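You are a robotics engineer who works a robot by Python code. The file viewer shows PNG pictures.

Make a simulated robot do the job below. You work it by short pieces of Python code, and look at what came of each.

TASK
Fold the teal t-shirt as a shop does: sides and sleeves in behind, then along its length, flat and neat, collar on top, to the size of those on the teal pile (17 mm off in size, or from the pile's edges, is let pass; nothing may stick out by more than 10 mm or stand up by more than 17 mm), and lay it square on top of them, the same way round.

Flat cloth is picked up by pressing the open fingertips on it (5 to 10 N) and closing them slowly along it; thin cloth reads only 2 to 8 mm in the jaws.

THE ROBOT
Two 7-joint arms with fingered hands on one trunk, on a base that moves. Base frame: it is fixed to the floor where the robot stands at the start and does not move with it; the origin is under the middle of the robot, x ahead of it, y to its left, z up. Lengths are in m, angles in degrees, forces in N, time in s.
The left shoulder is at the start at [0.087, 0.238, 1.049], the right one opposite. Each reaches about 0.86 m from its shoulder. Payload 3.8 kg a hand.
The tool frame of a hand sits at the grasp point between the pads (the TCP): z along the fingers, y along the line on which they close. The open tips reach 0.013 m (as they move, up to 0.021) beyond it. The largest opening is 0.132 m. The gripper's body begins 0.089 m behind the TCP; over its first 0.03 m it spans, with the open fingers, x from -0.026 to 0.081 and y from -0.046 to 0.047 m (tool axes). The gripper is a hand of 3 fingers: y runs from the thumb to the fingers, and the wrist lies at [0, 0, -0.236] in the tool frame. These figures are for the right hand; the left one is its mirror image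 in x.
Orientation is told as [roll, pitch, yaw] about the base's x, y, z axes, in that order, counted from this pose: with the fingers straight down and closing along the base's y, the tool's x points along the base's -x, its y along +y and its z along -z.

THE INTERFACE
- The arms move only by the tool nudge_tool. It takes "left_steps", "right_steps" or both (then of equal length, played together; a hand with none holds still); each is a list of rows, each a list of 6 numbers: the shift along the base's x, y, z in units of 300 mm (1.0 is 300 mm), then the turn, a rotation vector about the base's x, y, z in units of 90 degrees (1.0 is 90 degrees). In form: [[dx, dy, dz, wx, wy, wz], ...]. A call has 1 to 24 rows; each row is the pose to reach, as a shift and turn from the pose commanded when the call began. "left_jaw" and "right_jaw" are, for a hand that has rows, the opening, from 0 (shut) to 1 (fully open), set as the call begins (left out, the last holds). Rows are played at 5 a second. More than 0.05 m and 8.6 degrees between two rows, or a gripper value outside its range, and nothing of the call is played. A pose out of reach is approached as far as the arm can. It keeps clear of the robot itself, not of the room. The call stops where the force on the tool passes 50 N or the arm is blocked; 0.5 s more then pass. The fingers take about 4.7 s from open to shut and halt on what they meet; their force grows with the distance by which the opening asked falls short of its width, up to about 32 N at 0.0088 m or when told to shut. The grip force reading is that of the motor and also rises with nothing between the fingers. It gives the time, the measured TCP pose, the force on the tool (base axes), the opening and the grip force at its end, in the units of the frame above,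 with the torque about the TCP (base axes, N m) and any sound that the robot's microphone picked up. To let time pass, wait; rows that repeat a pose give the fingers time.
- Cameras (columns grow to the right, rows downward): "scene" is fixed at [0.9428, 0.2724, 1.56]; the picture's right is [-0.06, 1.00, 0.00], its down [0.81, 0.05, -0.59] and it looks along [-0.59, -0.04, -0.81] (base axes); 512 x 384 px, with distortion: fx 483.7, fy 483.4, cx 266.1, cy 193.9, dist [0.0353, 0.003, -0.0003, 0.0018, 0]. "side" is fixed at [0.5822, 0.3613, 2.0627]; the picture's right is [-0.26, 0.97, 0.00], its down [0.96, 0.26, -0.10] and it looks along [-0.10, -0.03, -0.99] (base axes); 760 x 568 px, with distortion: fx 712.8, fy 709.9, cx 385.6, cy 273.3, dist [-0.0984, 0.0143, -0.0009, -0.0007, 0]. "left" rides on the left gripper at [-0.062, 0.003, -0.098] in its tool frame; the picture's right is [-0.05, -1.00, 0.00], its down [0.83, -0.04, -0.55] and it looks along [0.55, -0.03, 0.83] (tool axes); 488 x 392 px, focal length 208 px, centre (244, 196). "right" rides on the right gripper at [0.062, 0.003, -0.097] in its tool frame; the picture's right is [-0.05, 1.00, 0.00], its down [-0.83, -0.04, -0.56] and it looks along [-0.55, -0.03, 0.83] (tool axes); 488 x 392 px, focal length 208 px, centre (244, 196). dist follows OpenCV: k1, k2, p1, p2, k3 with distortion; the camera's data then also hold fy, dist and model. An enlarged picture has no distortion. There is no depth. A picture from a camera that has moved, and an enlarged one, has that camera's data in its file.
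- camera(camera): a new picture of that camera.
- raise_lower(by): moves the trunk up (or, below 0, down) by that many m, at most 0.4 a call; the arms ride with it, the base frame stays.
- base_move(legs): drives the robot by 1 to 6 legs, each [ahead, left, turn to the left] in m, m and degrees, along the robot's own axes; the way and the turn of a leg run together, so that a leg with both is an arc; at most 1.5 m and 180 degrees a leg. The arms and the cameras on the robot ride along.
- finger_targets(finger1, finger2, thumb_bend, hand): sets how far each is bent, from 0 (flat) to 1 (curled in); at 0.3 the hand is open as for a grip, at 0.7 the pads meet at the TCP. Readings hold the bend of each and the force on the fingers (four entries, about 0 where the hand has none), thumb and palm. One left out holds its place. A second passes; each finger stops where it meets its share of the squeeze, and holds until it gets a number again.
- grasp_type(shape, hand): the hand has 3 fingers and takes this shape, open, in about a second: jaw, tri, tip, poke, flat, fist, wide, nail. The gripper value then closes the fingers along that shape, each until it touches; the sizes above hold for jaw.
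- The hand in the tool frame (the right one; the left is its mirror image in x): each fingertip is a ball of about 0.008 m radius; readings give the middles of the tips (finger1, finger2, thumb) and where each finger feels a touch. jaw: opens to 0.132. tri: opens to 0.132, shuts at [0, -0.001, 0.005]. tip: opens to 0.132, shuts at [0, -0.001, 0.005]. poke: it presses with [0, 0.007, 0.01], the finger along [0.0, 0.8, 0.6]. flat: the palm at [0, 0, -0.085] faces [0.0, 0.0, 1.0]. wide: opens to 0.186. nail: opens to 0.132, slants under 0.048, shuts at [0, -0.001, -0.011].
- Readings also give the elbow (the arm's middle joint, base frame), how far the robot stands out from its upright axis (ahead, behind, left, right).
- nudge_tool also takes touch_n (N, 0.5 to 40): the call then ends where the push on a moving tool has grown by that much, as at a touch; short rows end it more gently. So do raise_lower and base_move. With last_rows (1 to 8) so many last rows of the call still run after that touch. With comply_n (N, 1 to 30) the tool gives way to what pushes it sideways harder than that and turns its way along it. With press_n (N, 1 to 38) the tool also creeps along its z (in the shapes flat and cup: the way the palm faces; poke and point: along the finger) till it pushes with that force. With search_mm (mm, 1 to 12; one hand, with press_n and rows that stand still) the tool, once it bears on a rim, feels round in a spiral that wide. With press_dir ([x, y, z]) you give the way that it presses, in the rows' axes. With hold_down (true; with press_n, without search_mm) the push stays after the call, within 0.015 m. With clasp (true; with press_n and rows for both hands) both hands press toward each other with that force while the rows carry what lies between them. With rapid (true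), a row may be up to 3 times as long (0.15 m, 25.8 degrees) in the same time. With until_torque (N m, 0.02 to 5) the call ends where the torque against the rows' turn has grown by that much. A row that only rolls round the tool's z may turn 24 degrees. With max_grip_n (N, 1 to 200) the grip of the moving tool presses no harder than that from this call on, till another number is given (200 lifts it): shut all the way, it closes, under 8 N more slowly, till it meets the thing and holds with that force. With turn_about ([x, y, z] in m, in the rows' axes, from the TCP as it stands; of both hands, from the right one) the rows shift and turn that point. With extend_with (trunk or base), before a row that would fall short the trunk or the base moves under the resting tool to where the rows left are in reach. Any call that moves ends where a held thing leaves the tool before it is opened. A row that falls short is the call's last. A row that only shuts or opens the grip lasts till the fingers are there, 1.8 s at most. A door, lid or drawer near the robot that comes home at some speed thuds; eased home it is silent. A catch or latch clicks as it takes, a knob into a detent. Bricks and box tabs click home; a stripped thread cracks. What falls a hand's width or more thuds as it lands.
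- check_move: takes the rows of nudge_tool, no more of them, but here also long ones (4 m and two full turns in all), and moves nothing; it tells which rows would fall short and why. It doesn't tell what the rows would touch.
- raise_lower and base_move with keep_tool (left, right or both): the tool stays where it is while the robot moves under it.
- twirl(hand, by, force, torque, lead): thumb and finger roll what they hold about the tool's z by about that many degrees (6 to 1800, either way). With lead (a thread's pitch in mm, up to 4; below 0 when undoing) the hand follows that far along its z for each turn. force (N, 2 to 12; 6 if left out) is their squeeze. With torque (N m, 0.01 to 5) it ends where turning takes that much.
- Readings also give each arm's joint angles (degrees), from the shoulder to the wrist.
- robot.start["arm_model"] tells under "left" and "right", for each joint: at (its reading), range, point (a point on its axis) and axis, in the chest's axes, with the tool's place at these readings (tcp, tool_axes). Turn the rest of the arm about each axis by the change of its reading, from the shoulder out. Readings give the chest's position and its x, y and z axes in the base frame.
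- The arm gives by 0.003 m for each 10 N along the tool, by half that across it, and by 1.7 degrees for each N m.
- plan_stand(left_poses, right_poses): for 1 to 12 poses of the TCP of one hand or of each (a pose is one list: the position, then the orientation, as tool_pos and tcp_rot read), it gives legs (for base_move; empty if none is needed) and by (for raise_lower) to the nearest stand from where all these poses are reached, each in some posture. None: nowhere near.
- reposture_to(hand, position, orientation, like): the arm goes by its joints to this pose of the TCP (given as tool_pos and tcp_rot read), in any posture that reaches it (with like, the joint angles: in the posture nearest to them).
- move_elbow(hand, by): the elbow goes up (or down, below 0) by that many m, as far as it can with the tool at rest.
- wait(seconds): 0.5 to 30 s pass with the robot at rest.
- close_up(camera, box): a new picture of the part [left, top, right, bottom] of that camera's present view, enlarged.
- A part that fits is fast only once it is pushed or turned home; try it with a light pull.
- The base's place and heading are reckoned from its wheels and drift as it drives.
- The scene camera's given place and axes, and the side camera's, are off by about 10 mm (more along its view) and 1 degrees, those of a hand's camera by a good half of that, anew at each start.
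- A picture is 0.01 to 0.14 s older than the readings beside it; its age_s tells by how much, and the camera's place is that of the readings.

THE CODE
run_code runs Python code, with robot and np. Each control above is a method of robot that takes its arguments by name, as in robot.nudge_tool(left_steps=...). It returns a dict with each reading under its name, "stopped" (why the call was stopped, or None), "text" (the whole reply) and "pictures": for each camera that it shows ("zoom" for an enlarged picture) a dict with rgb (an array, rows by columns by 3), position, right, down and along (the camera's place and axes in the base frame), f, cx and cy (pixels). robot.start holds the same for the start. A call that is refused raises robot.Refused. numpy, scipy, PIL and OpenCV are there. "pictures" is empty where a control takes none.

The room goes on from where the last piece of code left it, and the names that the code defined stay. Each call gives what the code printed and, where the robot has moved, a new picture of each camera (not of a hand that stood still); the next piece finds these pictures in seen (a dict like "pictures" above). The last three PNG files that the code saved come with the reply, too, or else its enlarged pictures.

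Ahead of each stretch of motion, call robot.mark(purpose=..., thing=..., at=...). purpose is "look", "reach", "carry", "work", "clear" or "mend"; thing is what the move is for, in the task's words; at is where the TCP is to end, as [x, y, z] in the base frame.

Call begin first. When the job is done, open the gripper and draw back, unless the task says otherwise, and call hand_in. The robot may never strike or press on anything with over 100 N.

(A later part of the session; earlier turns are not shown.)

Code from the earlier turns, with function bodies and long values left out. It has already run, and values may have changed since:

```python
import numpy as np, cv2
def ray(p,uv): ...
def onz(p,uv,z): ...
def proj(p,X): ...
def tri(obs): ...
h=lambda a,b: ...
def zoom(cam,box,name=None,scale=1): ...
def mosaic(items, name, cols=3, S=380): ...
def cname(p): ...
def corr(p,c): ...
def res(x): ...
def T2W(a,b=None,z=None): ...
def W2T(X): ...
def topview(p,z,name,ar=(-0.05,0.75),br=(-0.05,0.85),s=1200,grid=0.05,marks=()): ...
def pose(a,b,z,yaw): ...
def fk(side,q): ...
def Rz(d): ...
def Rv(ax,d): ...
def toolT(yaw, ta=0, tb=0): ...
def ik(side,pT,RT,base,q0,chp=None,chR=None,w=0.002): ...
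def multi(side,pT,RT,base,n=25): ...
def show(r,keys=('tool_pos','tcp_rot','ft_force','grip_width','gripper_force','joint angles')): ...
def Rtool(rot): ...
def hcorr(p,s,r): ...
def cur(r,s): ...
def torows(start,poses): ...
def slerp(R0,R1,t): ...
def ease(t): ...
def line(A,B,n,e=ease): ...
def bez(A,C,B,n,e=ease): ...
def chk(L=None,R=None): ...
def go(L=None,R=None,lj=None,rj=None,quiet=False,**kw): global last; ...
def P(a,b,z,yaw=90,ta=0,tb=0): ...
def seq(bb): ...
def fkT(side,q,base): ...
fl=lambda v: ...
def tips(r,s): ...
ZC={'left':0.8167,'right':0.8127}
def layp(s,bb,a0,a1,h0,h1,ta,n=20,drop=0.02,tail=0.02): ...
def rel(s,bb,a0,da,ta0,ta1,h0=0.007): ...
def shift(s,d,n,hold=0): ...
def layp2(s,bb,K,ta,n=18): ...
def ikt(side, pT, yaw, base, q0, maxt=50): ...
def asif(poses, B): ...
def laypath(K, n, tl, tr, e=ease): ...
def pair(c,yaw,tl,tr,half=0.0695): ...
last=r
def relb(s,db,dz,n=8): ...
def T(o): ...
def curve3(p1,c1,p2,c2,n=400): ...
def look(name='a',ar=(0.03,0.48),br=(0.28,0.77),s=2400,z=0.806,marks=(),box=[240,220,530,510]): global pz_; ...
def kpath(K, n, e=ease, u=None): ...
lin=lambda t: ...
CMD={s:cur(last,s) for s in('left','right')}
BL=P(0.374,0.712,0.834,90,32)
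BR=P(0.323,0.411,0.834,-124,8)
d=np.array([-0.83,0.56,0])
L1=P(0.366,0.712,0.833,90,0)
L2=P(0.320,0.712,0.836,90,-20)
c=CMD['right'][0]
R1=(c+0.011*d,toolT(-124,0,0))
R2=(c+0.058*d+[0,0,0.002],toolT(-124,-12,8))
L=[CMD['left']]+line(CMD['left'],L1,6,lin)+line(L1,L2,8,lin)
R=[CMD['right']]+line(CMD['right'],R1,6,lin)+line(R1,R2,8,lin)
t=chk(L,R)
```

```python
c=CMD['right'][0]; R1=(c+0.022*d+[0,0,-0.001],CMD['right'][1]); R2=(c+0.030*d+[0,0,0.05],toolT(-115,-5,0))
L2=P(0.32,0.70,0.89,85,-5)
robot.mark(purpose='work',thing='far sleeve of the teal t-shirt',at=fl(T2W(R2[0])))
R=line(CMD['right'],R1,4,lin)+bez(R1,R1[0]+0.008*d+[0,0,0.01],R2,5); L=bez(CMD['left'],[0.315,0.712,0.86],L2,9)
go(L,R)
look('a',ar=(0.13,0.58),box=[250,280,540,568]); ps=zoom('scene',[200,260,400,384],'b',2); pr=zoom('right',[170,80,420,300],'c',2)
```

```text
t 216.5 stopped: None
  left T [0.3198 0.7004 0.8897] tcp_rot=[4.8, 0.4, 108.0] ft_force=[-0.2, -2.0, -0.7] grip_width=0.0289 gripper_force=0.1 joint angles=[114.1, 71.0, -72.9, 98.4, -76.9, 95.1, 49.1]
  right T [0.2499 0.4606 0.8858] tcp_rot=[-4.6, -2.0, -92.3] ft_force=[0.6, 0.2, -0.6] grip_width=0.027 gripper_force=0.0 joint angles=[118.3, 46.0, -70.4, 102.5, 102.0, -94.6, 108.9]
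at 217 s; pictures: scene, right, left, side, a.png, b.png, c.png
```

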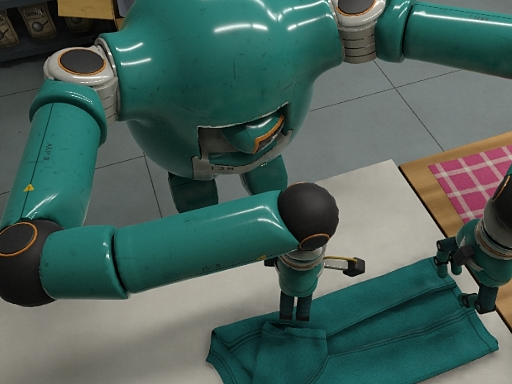

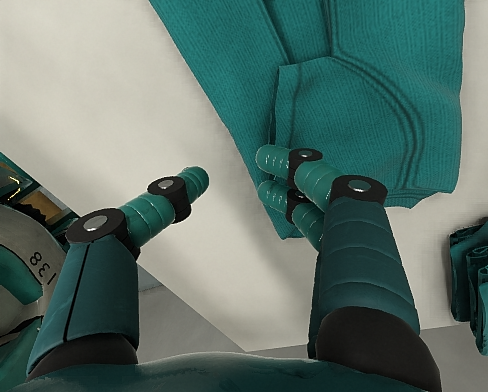

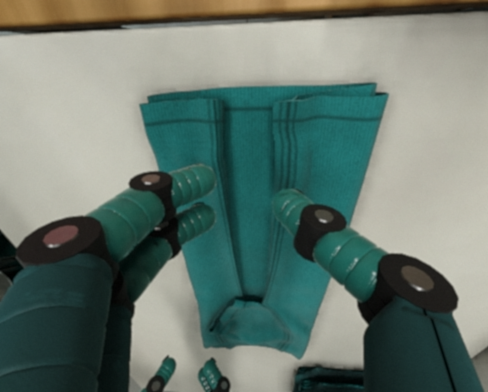

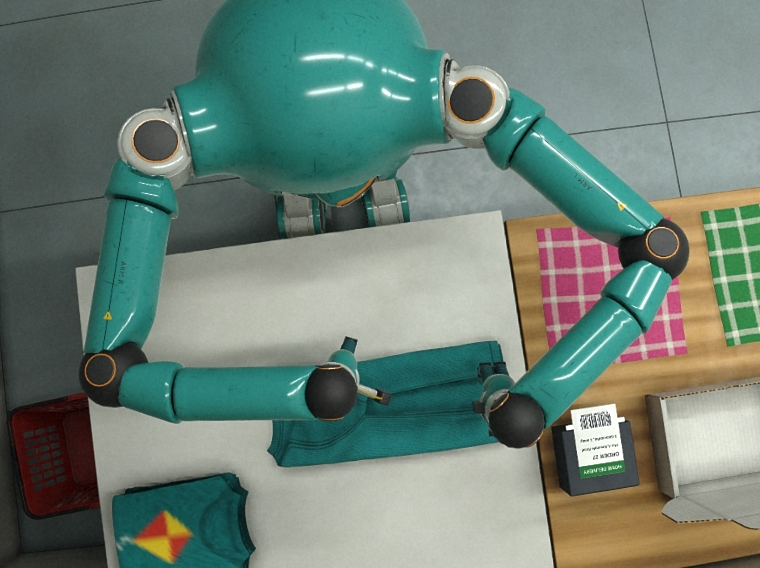

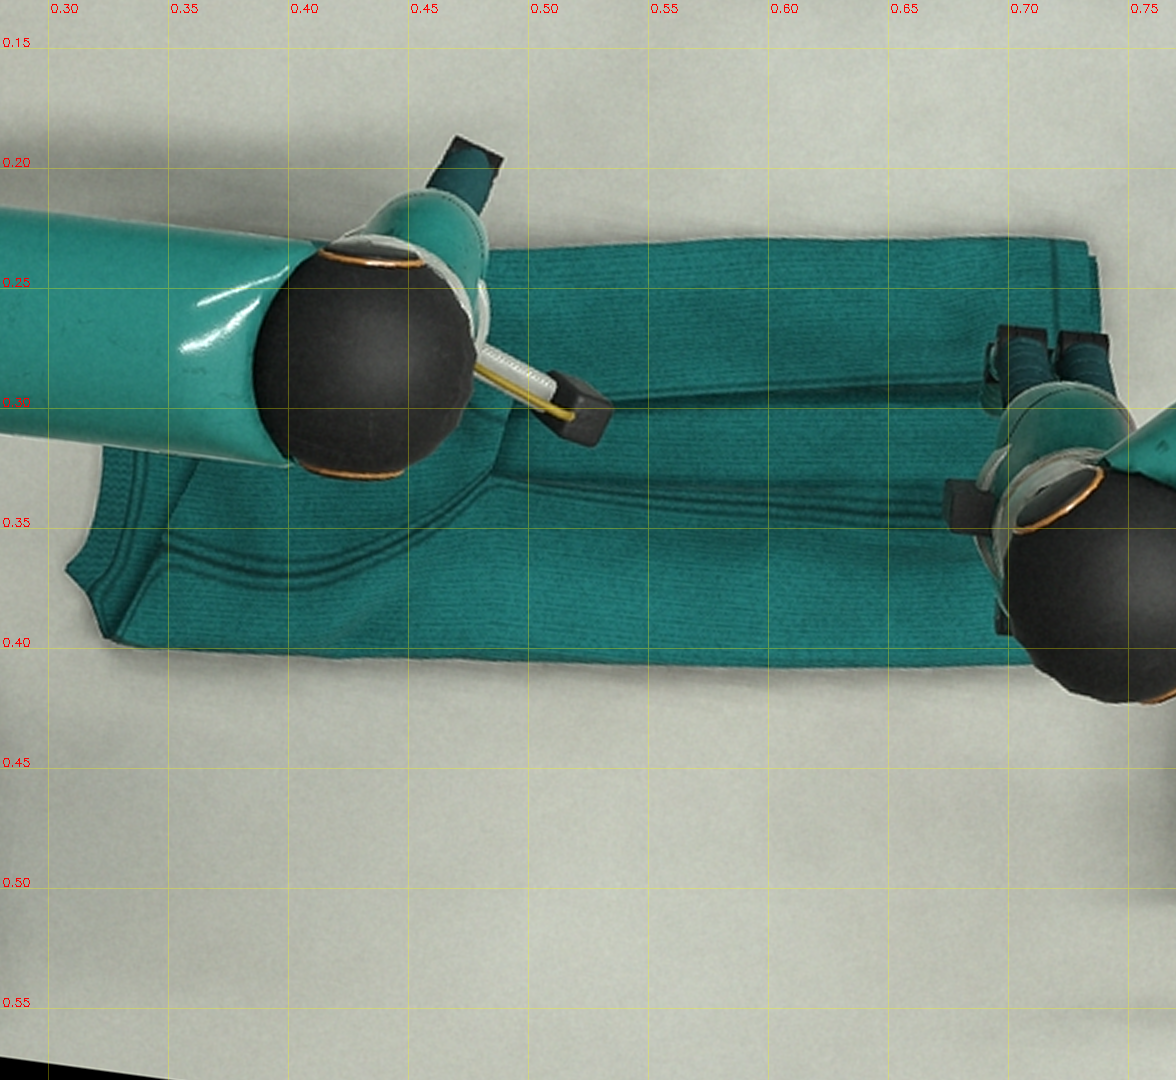

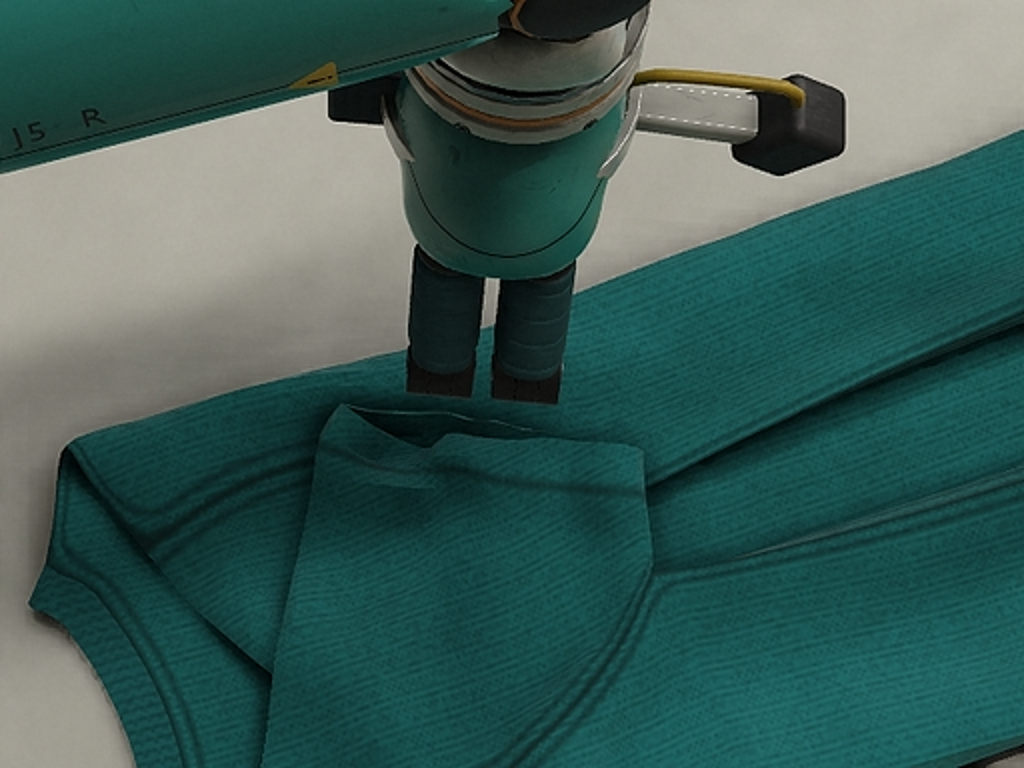

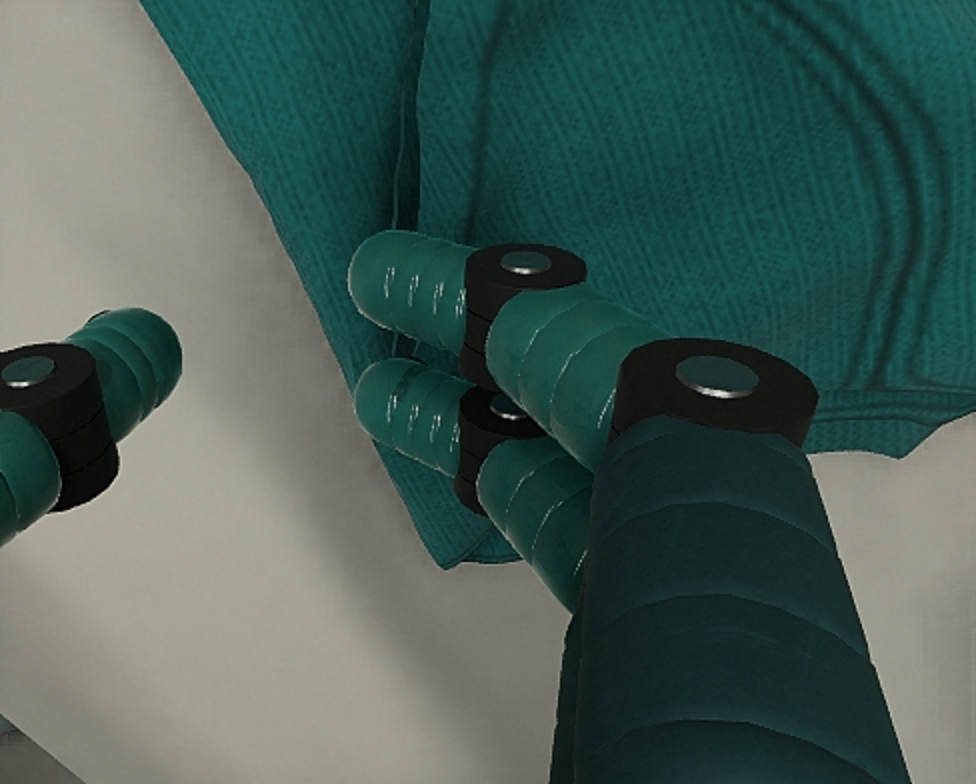

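```python
print(robot.start['arm_model']['left']['range'])
def turnK(a,s,b0=0.339):
    z=ZC[s]
    return [P(a,b0,z+0.045,0),P(a,b0,z+0.001,0),P(a,b0+0.022,z+0.001,0),P(a,0.44,z+0.105,0),P(a,0.52,z+0.15,0),P(a,0.60,z+0.10,0,0,-5),P(a,0.675,z+0.035,0,0,-10),P(a,0.70,z+0.028,0,0,5),P(a,0.75,z+0.03,0,0,20)]
BN=(-0.1995,0.4785,0.13)
for db in(0,-0.03,-0.06,-0.09):
    B=(BN[0],BN[1]+db,BN[2])
    print(db,chk(asif(turnK(0.380,'left'),B),asif(turnK(0.246,'right'),B)).split('left fingertips')[0])
print({k:v for k,v in last.items() if 'base' in k or 'stand' in k})
```

```text
[[-66.0, 170.0], [-23.0, 147.0], [-147.0, 147.0], [2.0, 144.0], [-164.0, 164.0], [-115.0, 115.0], [-172.0, 172.0]]
0 every row is in reach

-0.03 every row is in reach

-0.06 right hand would fall short: row 7 (row 7: the arm is stretched; short by 0.013 m and 1.0 degrees; another posture of the arm reaches the last pose; with extend_with the robot looks for a place from which the rows are in reach)

-0.09 right hand would fall short: row 7, 8 (row 7: the arm is stretched; short by 0.045 m and 2.0 degrees; no clear posture reaches the last pose from here; it does with the base 0.1 m ahead and 0.0 to the left; it does with the tool turned by [14.0, 6.0, 0.0] degrees about the base axes; with extend_with the robot looks for a place from which the rows are in reach)

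{'stands out': [0.59, 0.28, 0.5, 0.37]}
at 217 s; pictures: scene, side
```

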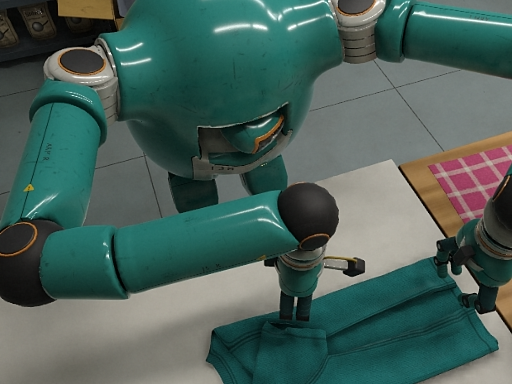

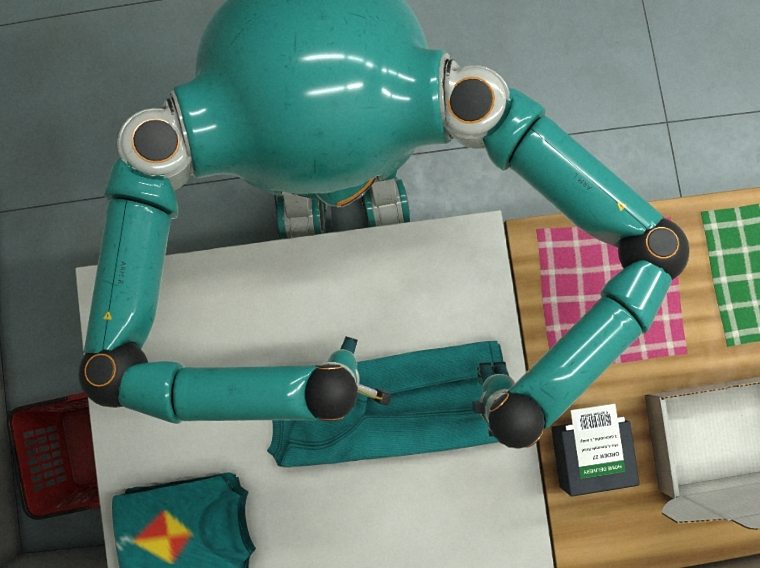

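```python
BL=P(0.381,0.339,0.860,0); BR=P(0.246,0.339,0.856,0)
L=bez(CMD['left'],[0.40,0.42,0.92],BL,20); R=bez(CMD['right'],[0.24,0.36,0.90],BR,20)
t=chk(L,R); print(t)
if 'every row' in t:
    robot.mark(purpose='reach',thing='shoulders of the teal t-shirt',at=fl(T2W(BR[0])))
    go(L,R,lj=0.34,rj=0.34)
    print(W2T(last['left_elbow']) if 'left_elbow' in last else [k for k in last if 'elbow' in k])
    pr=zoom('right',[60,20,428,316],'a',2); pl=zoom('left',[60,20,428,316],'b',2)
```

```text
every row is in reach
left fingertips at the last pose, as now bent (base frame): [[0.816, 0.256, 0.855], [0.794, 0.246, 0.855], [0.822, 0.209, 0.856]]
right fingertips at the last pose, as now bent (base frame): [[0.67, 0.193, 0.85], [0.692, 0.203, 0.851], [0.698, 0.157, 0.852]]
t 220.9 stopped: None
  left T [0.3807 0.3393 0.8598] tcp_rot=[-0.1, -0.1, 23.0] ft_force=[0.1, 0.4, 0.3] grip_width=0.0445 gripper_force=0.0 joint angles=[127.4, 2.7, -75.5, 28.0, -86.7, 91.9, -37.5]
  right T [0.2459 0.3385 0.8558] tcp_rot=[-0.1, 0.1, 22.8] ft_force=[0.1, 0.0, 0.5] grip_width=0.0426 gripper_force=0.2 joint angles=[104.7, 65.8, -63.5, 119.3, 94.2, -94.1, -12.2]
[0.1753 0.5565 1.0831]
at 221 s; pictures: scene, right, left, side, a.png, b.png
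```

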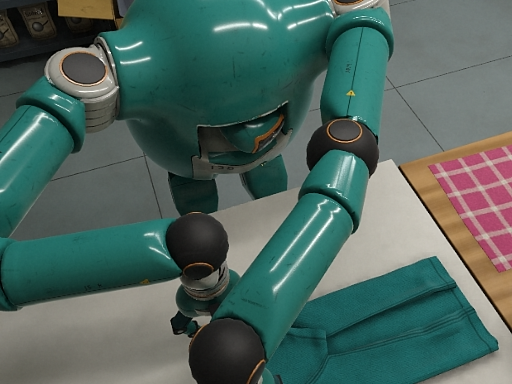

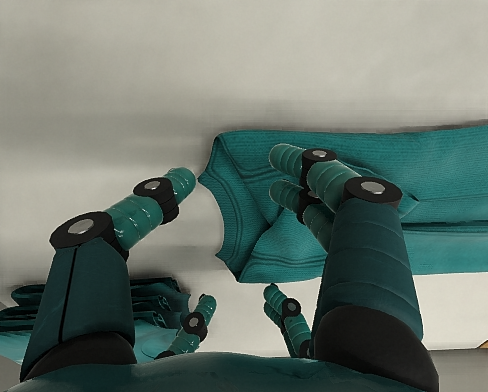

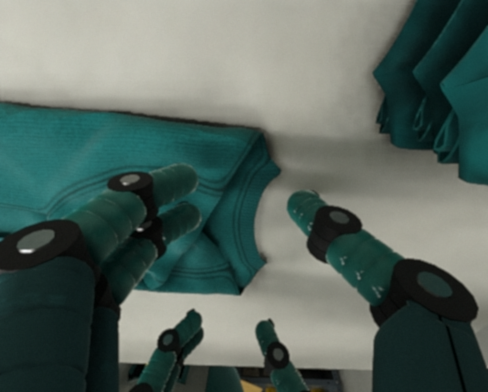

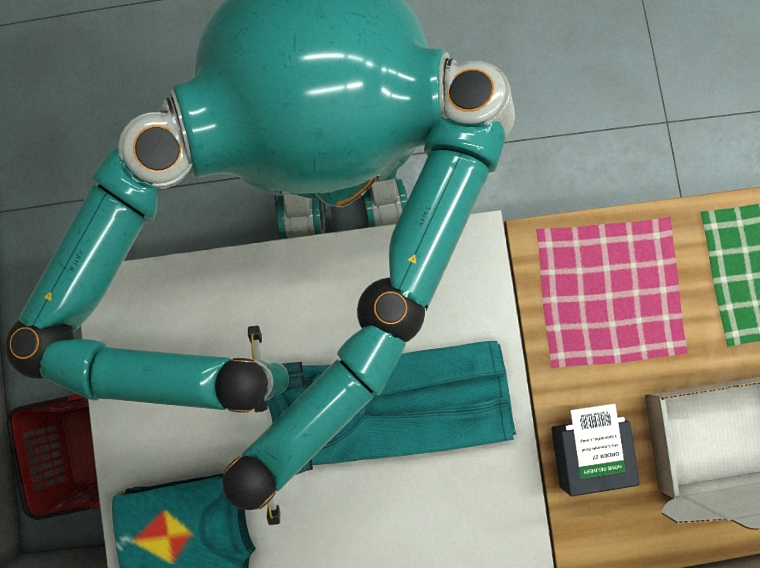

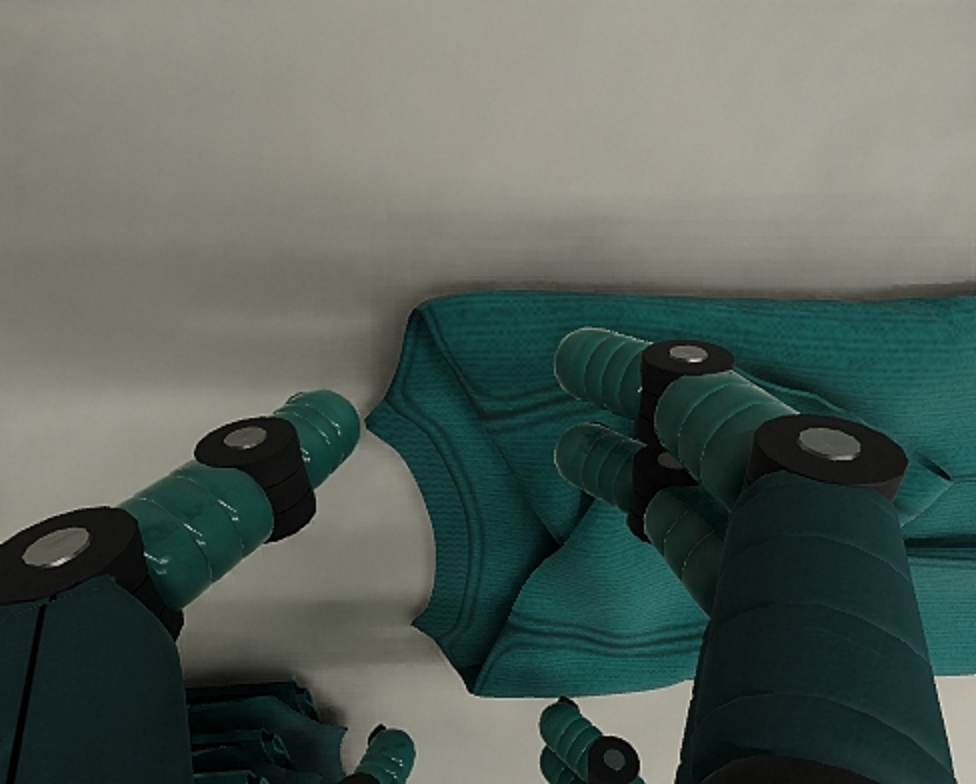

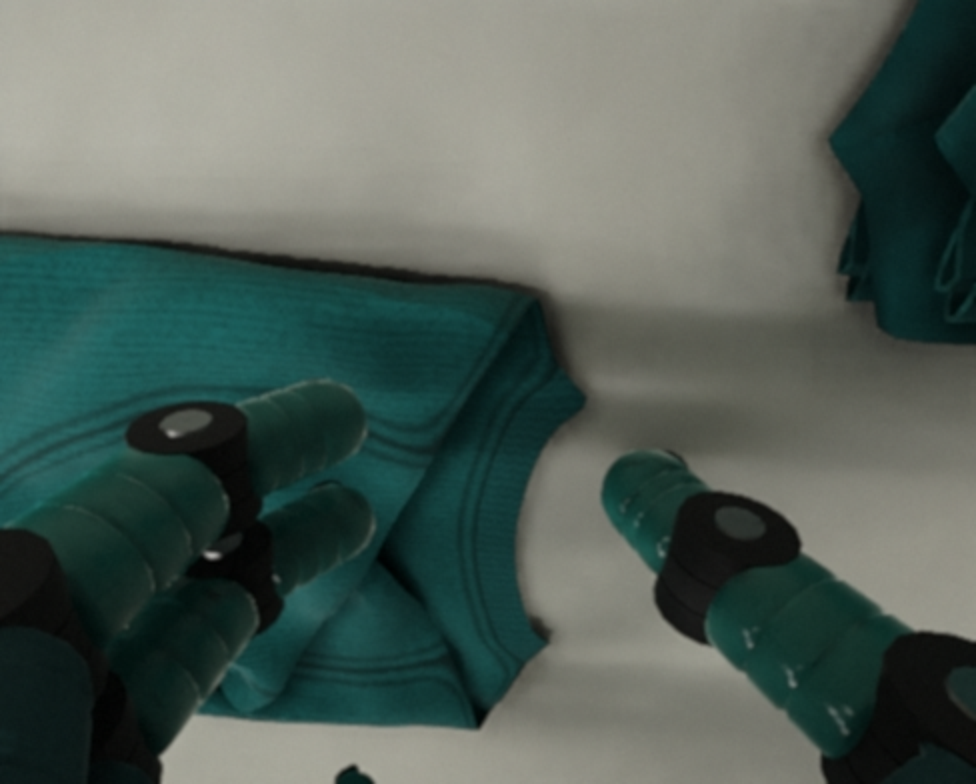

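```python
pr_=hcorr(pr,'right',last); pl_=hcorr(pl,'left',last)
print('right: corner, tip, shoulder pt, edge, far tip, far corner'); print(W2T(onz(pr_,[h(412,310),h(366,425),h(485,430),h(560,292),h(413,622),h(472,693)],0.807)))
print('left: corner, tip, shoulder pt, edge, near tip, near corner'); print(W2T(onz(pl_,[h(538,298),h(586,402),h(440,445),h(400,277),h(548,640),h(478,727)],0.811)))
print(W2T(tips(last,'right')),W2T(tips(last,'left')))
print('tip near',T([(pr_,h(366,425)),(pl_,h(548,640))]),'tip far',T([(pr_,h(413,622)),(pl_,h(586,402))]))
```

```text
right: corner, tip, shoulder pt, edge, far tip, far corner
[[0.232  0.3246 0.807 ]
 [0.2689 0.3045 0.807 ]
 [0.2733 0.3434 0.807 ]
 [0.2294 0.3675 0.807 ]
 [0.3646 0.3074 0.807 ]
 [0.4158 0.3287 0.807 ]]
left: corner, tip, shoulder pt, edge, near tip, near corner
[[0.4033 0.3253 0.811 ]
 [0.3765 0.3095 0.811 ]
 [0.3608 0.3483 0.811 ]
 [0.4062 0.3582 0.811 ]
 [0.2804 0.3082 0.811 ]
 [0.2241 0.3308 0.811 ]]
[[0.2347 0.3687 0.8495]
 [0.2581 0.3679 0.851 ]
 [0.2465 0.3083 0.8515]] [[0.3929 0.3686 0.8547]
 [0.368  0.3689 0.8551]
 [0.3806 0.3082 0.856 ]]
tip near (array([0.2707, 0.305 , 0.8034]), [0.0014, 0.0014]) tip far (array([0.3715, 0.3065, 0.8008]), [0.0007, 0.0007])
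at 221 s; pictures: none, as the robot has not moved
```

```python
BL=P(0.385,0.339,ZC['left']+0.008,0); BR=P(0.250,0.339,ZC['right']+0.006,0)
robot.mark(purpose='reach',thing='shoulders of the teal t-shirt',at=fl(T2W(BR[0])))
go(line(CMD['left'],BL,4),line(CMD['right'],BR,4),quiet=True)
go([BL]*5,[BR]*5,press_n=7)
L=shift('left',[0,0.021,0],8,3); R=shift('right',[0,0.0205,0],8,3)
go(L,R,lj=0,rj=0,press_n=7)
pl=zoom('left',[110,70,400,330],'a',2); pr=zoom('right',[100,70,390,330],'b',2)
```

```text
t 223.5 stopped: None
  left T [0.3846 0.3403 0.8164] tcp_rot=[0.1, -0.2, 23.1] ft_force=[-0.2, 0.3, 5.9] grip_width=0.0448 gripper_force=0.1 joint angles=[123.9, -0.3, -77.1, 23.5, -88.0, 88.4, -40.0]
  right T [0.2496 0.3395 0.8134] tcp_rot=[0.1, -0.1, 22.7] ft_force=[0.6, -0.7, 5.9] grip_width=0.0437 gripper_force=0.1 joint angles=[100.2, 64.4, -65.7, 118.7, 88.5, -90.6, -12.8]
t 226.3 stopped: None
  left T [0.3849 0.3609 0.8174] tcp_rot=[-0.1, -0.2, 23.1] ft_force=[-0.8, 0.8, 5.3] grip_width=0.0 gripper_force=14.5 joint angles=[122.1, 7.8, -77.3, 37.4, -88.2, 88.2, -34.4]
  right T [0.2502 0.3603 0.814 ] tcp_rot=[0.2, 0.2, 22.7] ft_force=[-0.3, 0.4, 5.0] grip_width=0.0 gripper_force=20.0 joint angles=[101.3, 60.7, -66.0, 117.1, 88.3, -91.4, -10.7]
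at 226 s; pictures: scene, right, left, side, a.png, b.png
```

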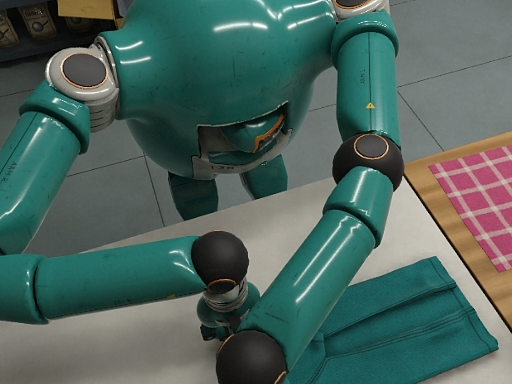

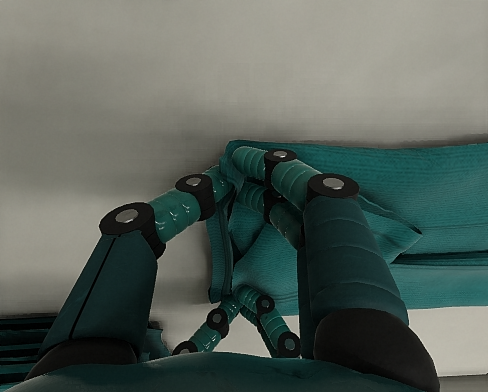

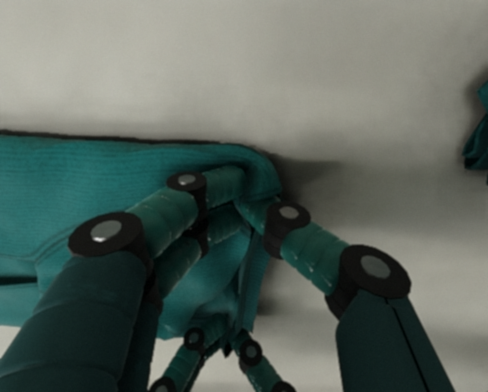

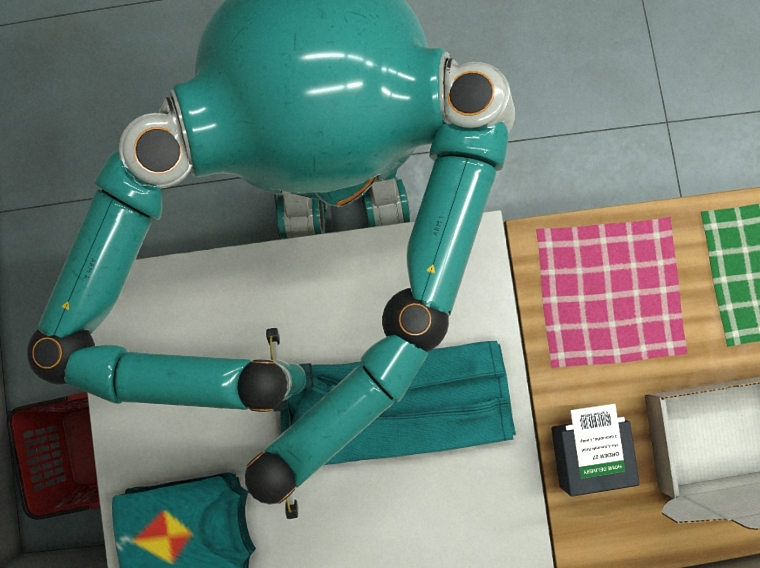

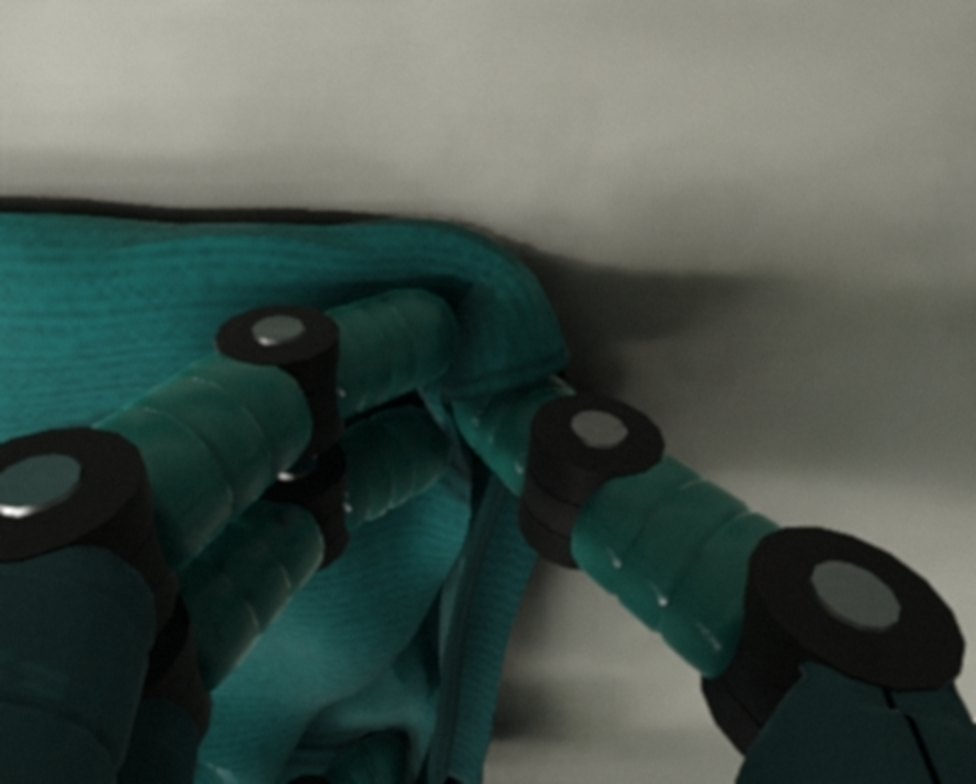

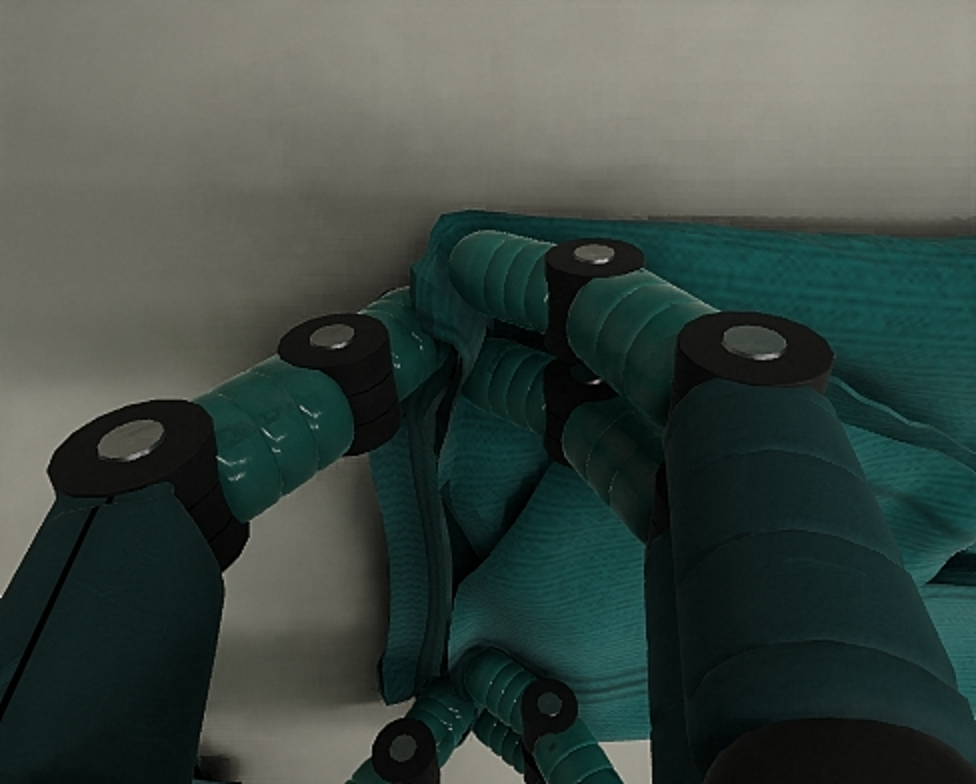

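```python
def K1(a,s): return [CMD[s],P(a,0.378,ZC[s]+0.035,0),P(a,0.402,ZC[s]+0.073,0),P(a,0.432,ZC[s]+0.108,0)]
L=kpath(K1(0.386,'left'),10); R=kpath(K1(0.249,'right'),10)
robot.mark(purpose='work',thing='collar half of the teal t-shirt',at=fl(T2W(R[-1][0])))
go(L,R)
pl=zoom('left',[0,70,400,392],'a',2); pr=zoom('right',[100,70,488,392],'b',2); ps=zoom('scene',[200,240,512,384],'c',2)
```

```text
t 229.0 stopped: None
  left T [0.3863 0.4321 0.922 ] tcp_rot=[0.0, 0.2, 22.4] ft_force=[-0.1, 0.0, 0.0] grip_width=0.0 gripper_force=14.3 joint angles=[127.3, 24.5, -73.3, 55.2, -83.7, 97.4, -31.4]
  right T [0.2485 0.4313 0.9182] tcp_rot=[0.0, -0.2, 22.7] ft_force=[0.2, -0.3, 0.1] grip_width=0.0 gripper_force=20.0 joint angles=[115.0, 50.0, -61.2, 109.2, 98.4, -101.4, -3.7]
at 229 s; pictures: scene, right, left, side, a.png, b.png, c.png
```

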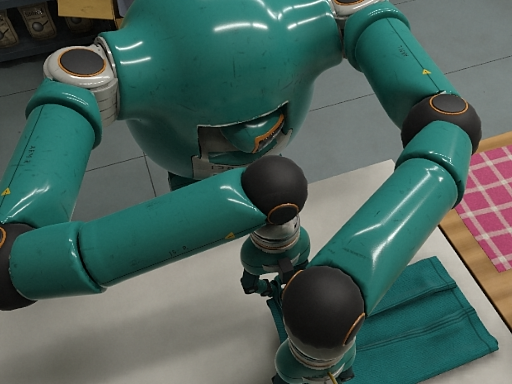

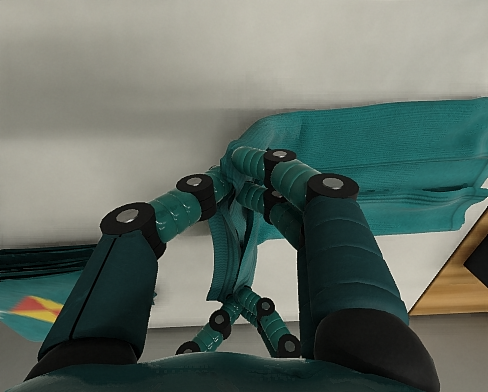

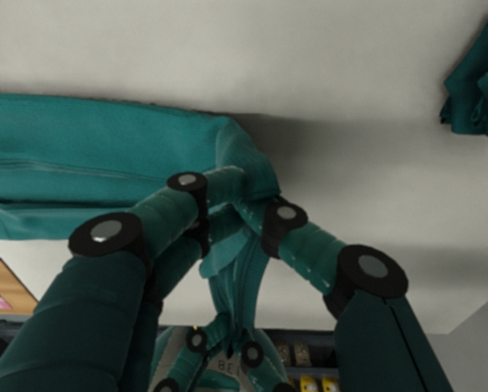

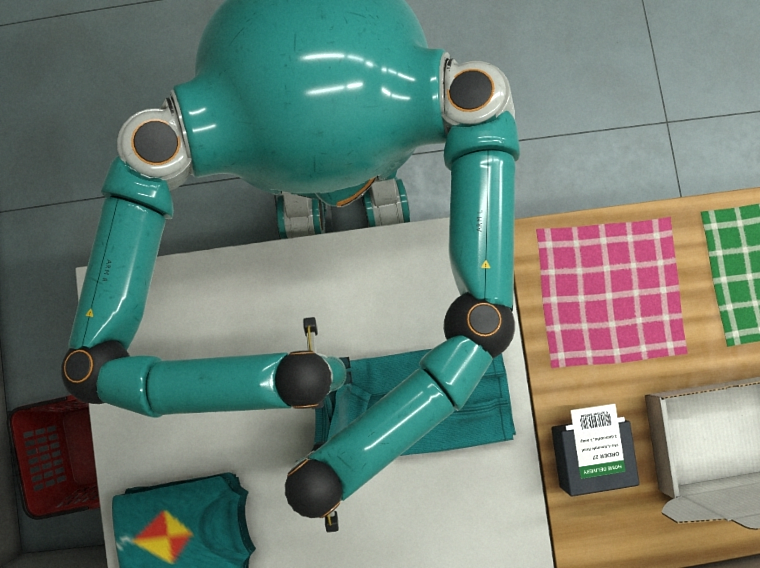

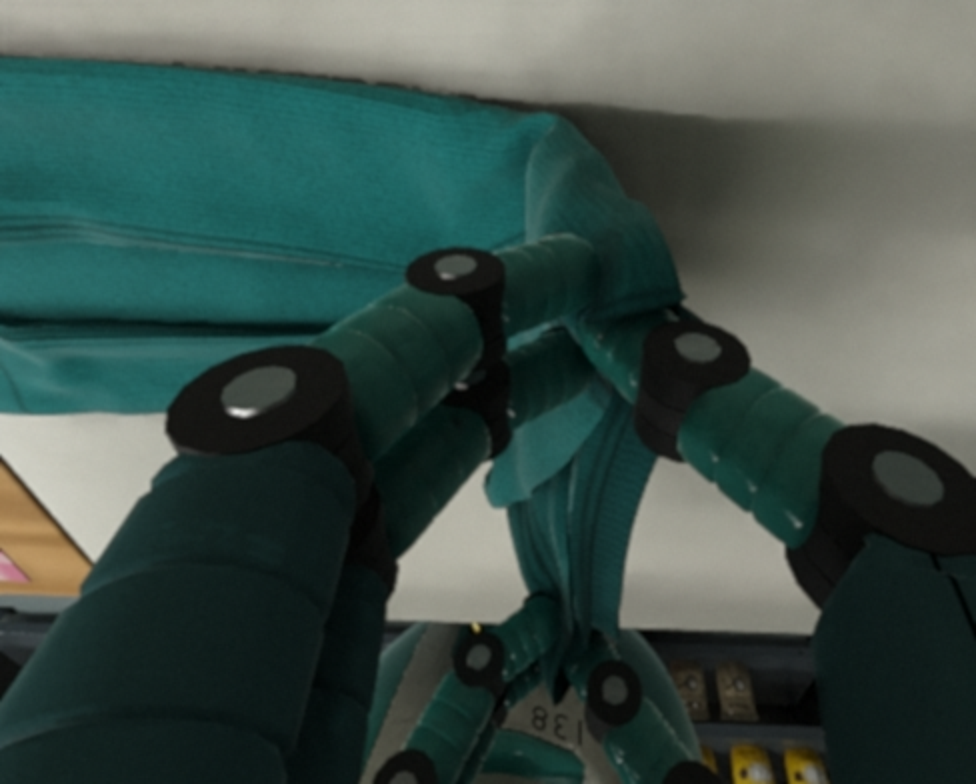

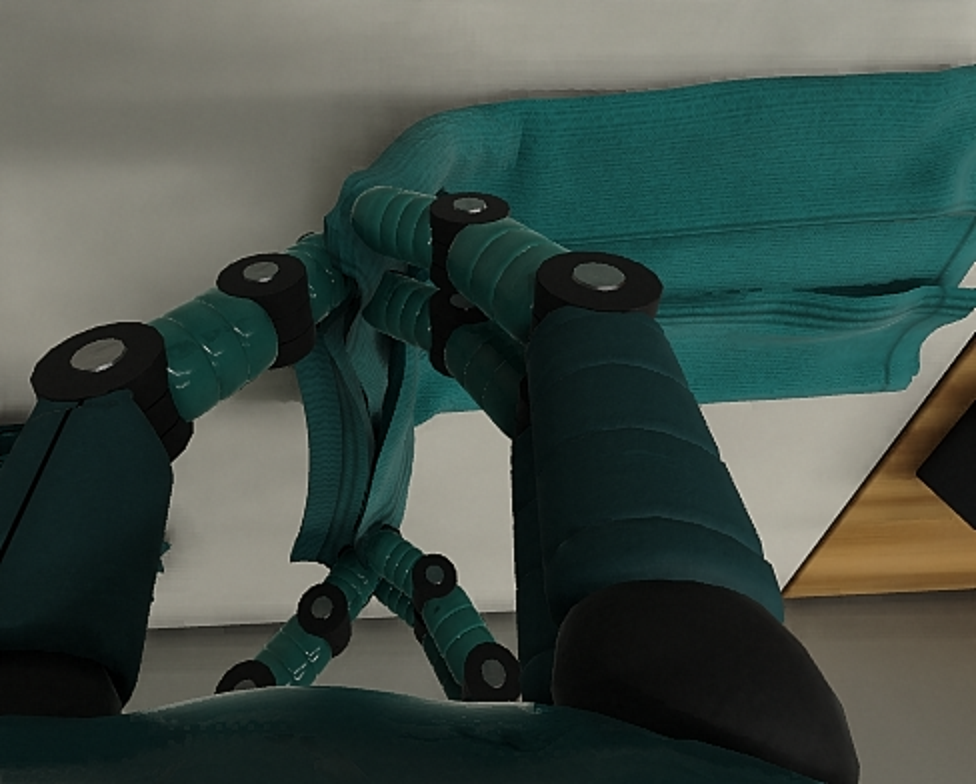

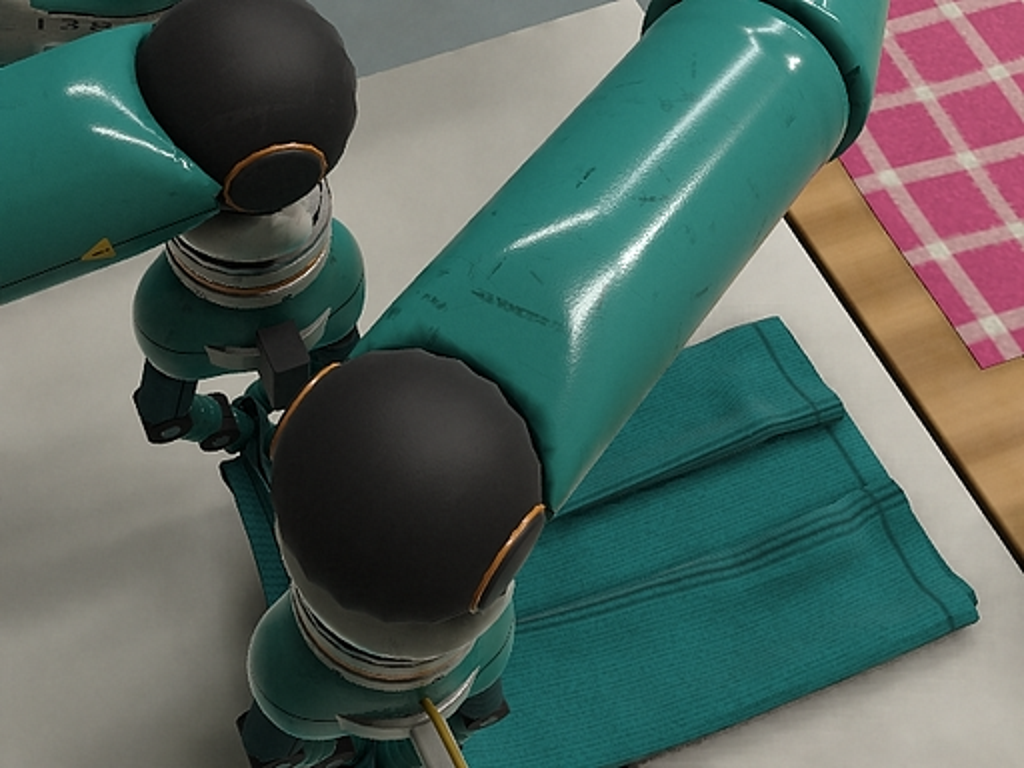

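```python
def K2(a,s): 
    z=ZC[s]; return [CMD[s],P(a+0.002,0.470,z+0.138,0),P(a+0.003,0.515,z+0.152,0,0,-2),P(a+0.004,0.565,z+0.133,0,0,-5),P(a+0.005,0.610,z+0.098,0,0,-8),P(a+0.005,0.648,z+0.064,0,0,-10),P(a+0.005,0.672,z+0.042,0,0,-10)]
L=kpath(K2(0.386,'left'),15); R=kpath(K2(0.249,'right'),15)
t=chk(L,R); print(t)
if 'every row' in t:
    robot.mark(purpose='work',thing='collar half of the teal t-shirt',at=fl(T2W(R[-1][0])))
    go(L,R)
    look('a',ar=(0.17,0.47),br=(0.45,0.80),s=3000,z=0.815,box=[330,300,560,490]); pr=zoom('right',[0,50,440,392],'b',2); ps=zoom('scene',[300,225,512,384],'c',2)
```

```text
every row is in reach
left fingertips at the last pose, as now bent (base frame): [[0.702, 0.551, 0.849], [0.68, 0.541, 0.85], [0.696, 0.535, 0.854]]
right fingertips at the last pose, as now bent (base frame): [[0.553, 0.489, 0.846], [0.575, 0.498, 0.846], [0.57, 0.48, 0.85]]
t 232.5 stopped: None
  left T [0.391  0.6713 0.8556] tcp_rot=[-10.1, 0.0, 22.7] ft_force=[-0.2, 0.9, -0.6] grip_width=0.0 gripper_force=13.6 joint angles=[106.1, 63.9, -66.5, 84.8, -81.3, 86.4, -45.1]
  right T [0.2535 0.671  0.852 ] tcp_rot=[-9.8, 0.0, 22.8] ft_force=[0.0, -0.1, 0.3] grip_width=0.0 gripper_force=20.4 joint angles=[130.1, 0.3, -79.1, 51.4, 96.1, -97.7, -11.4]
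at 232 s; pictures: scene, right, left, side, a.png, b.png, c.png
```

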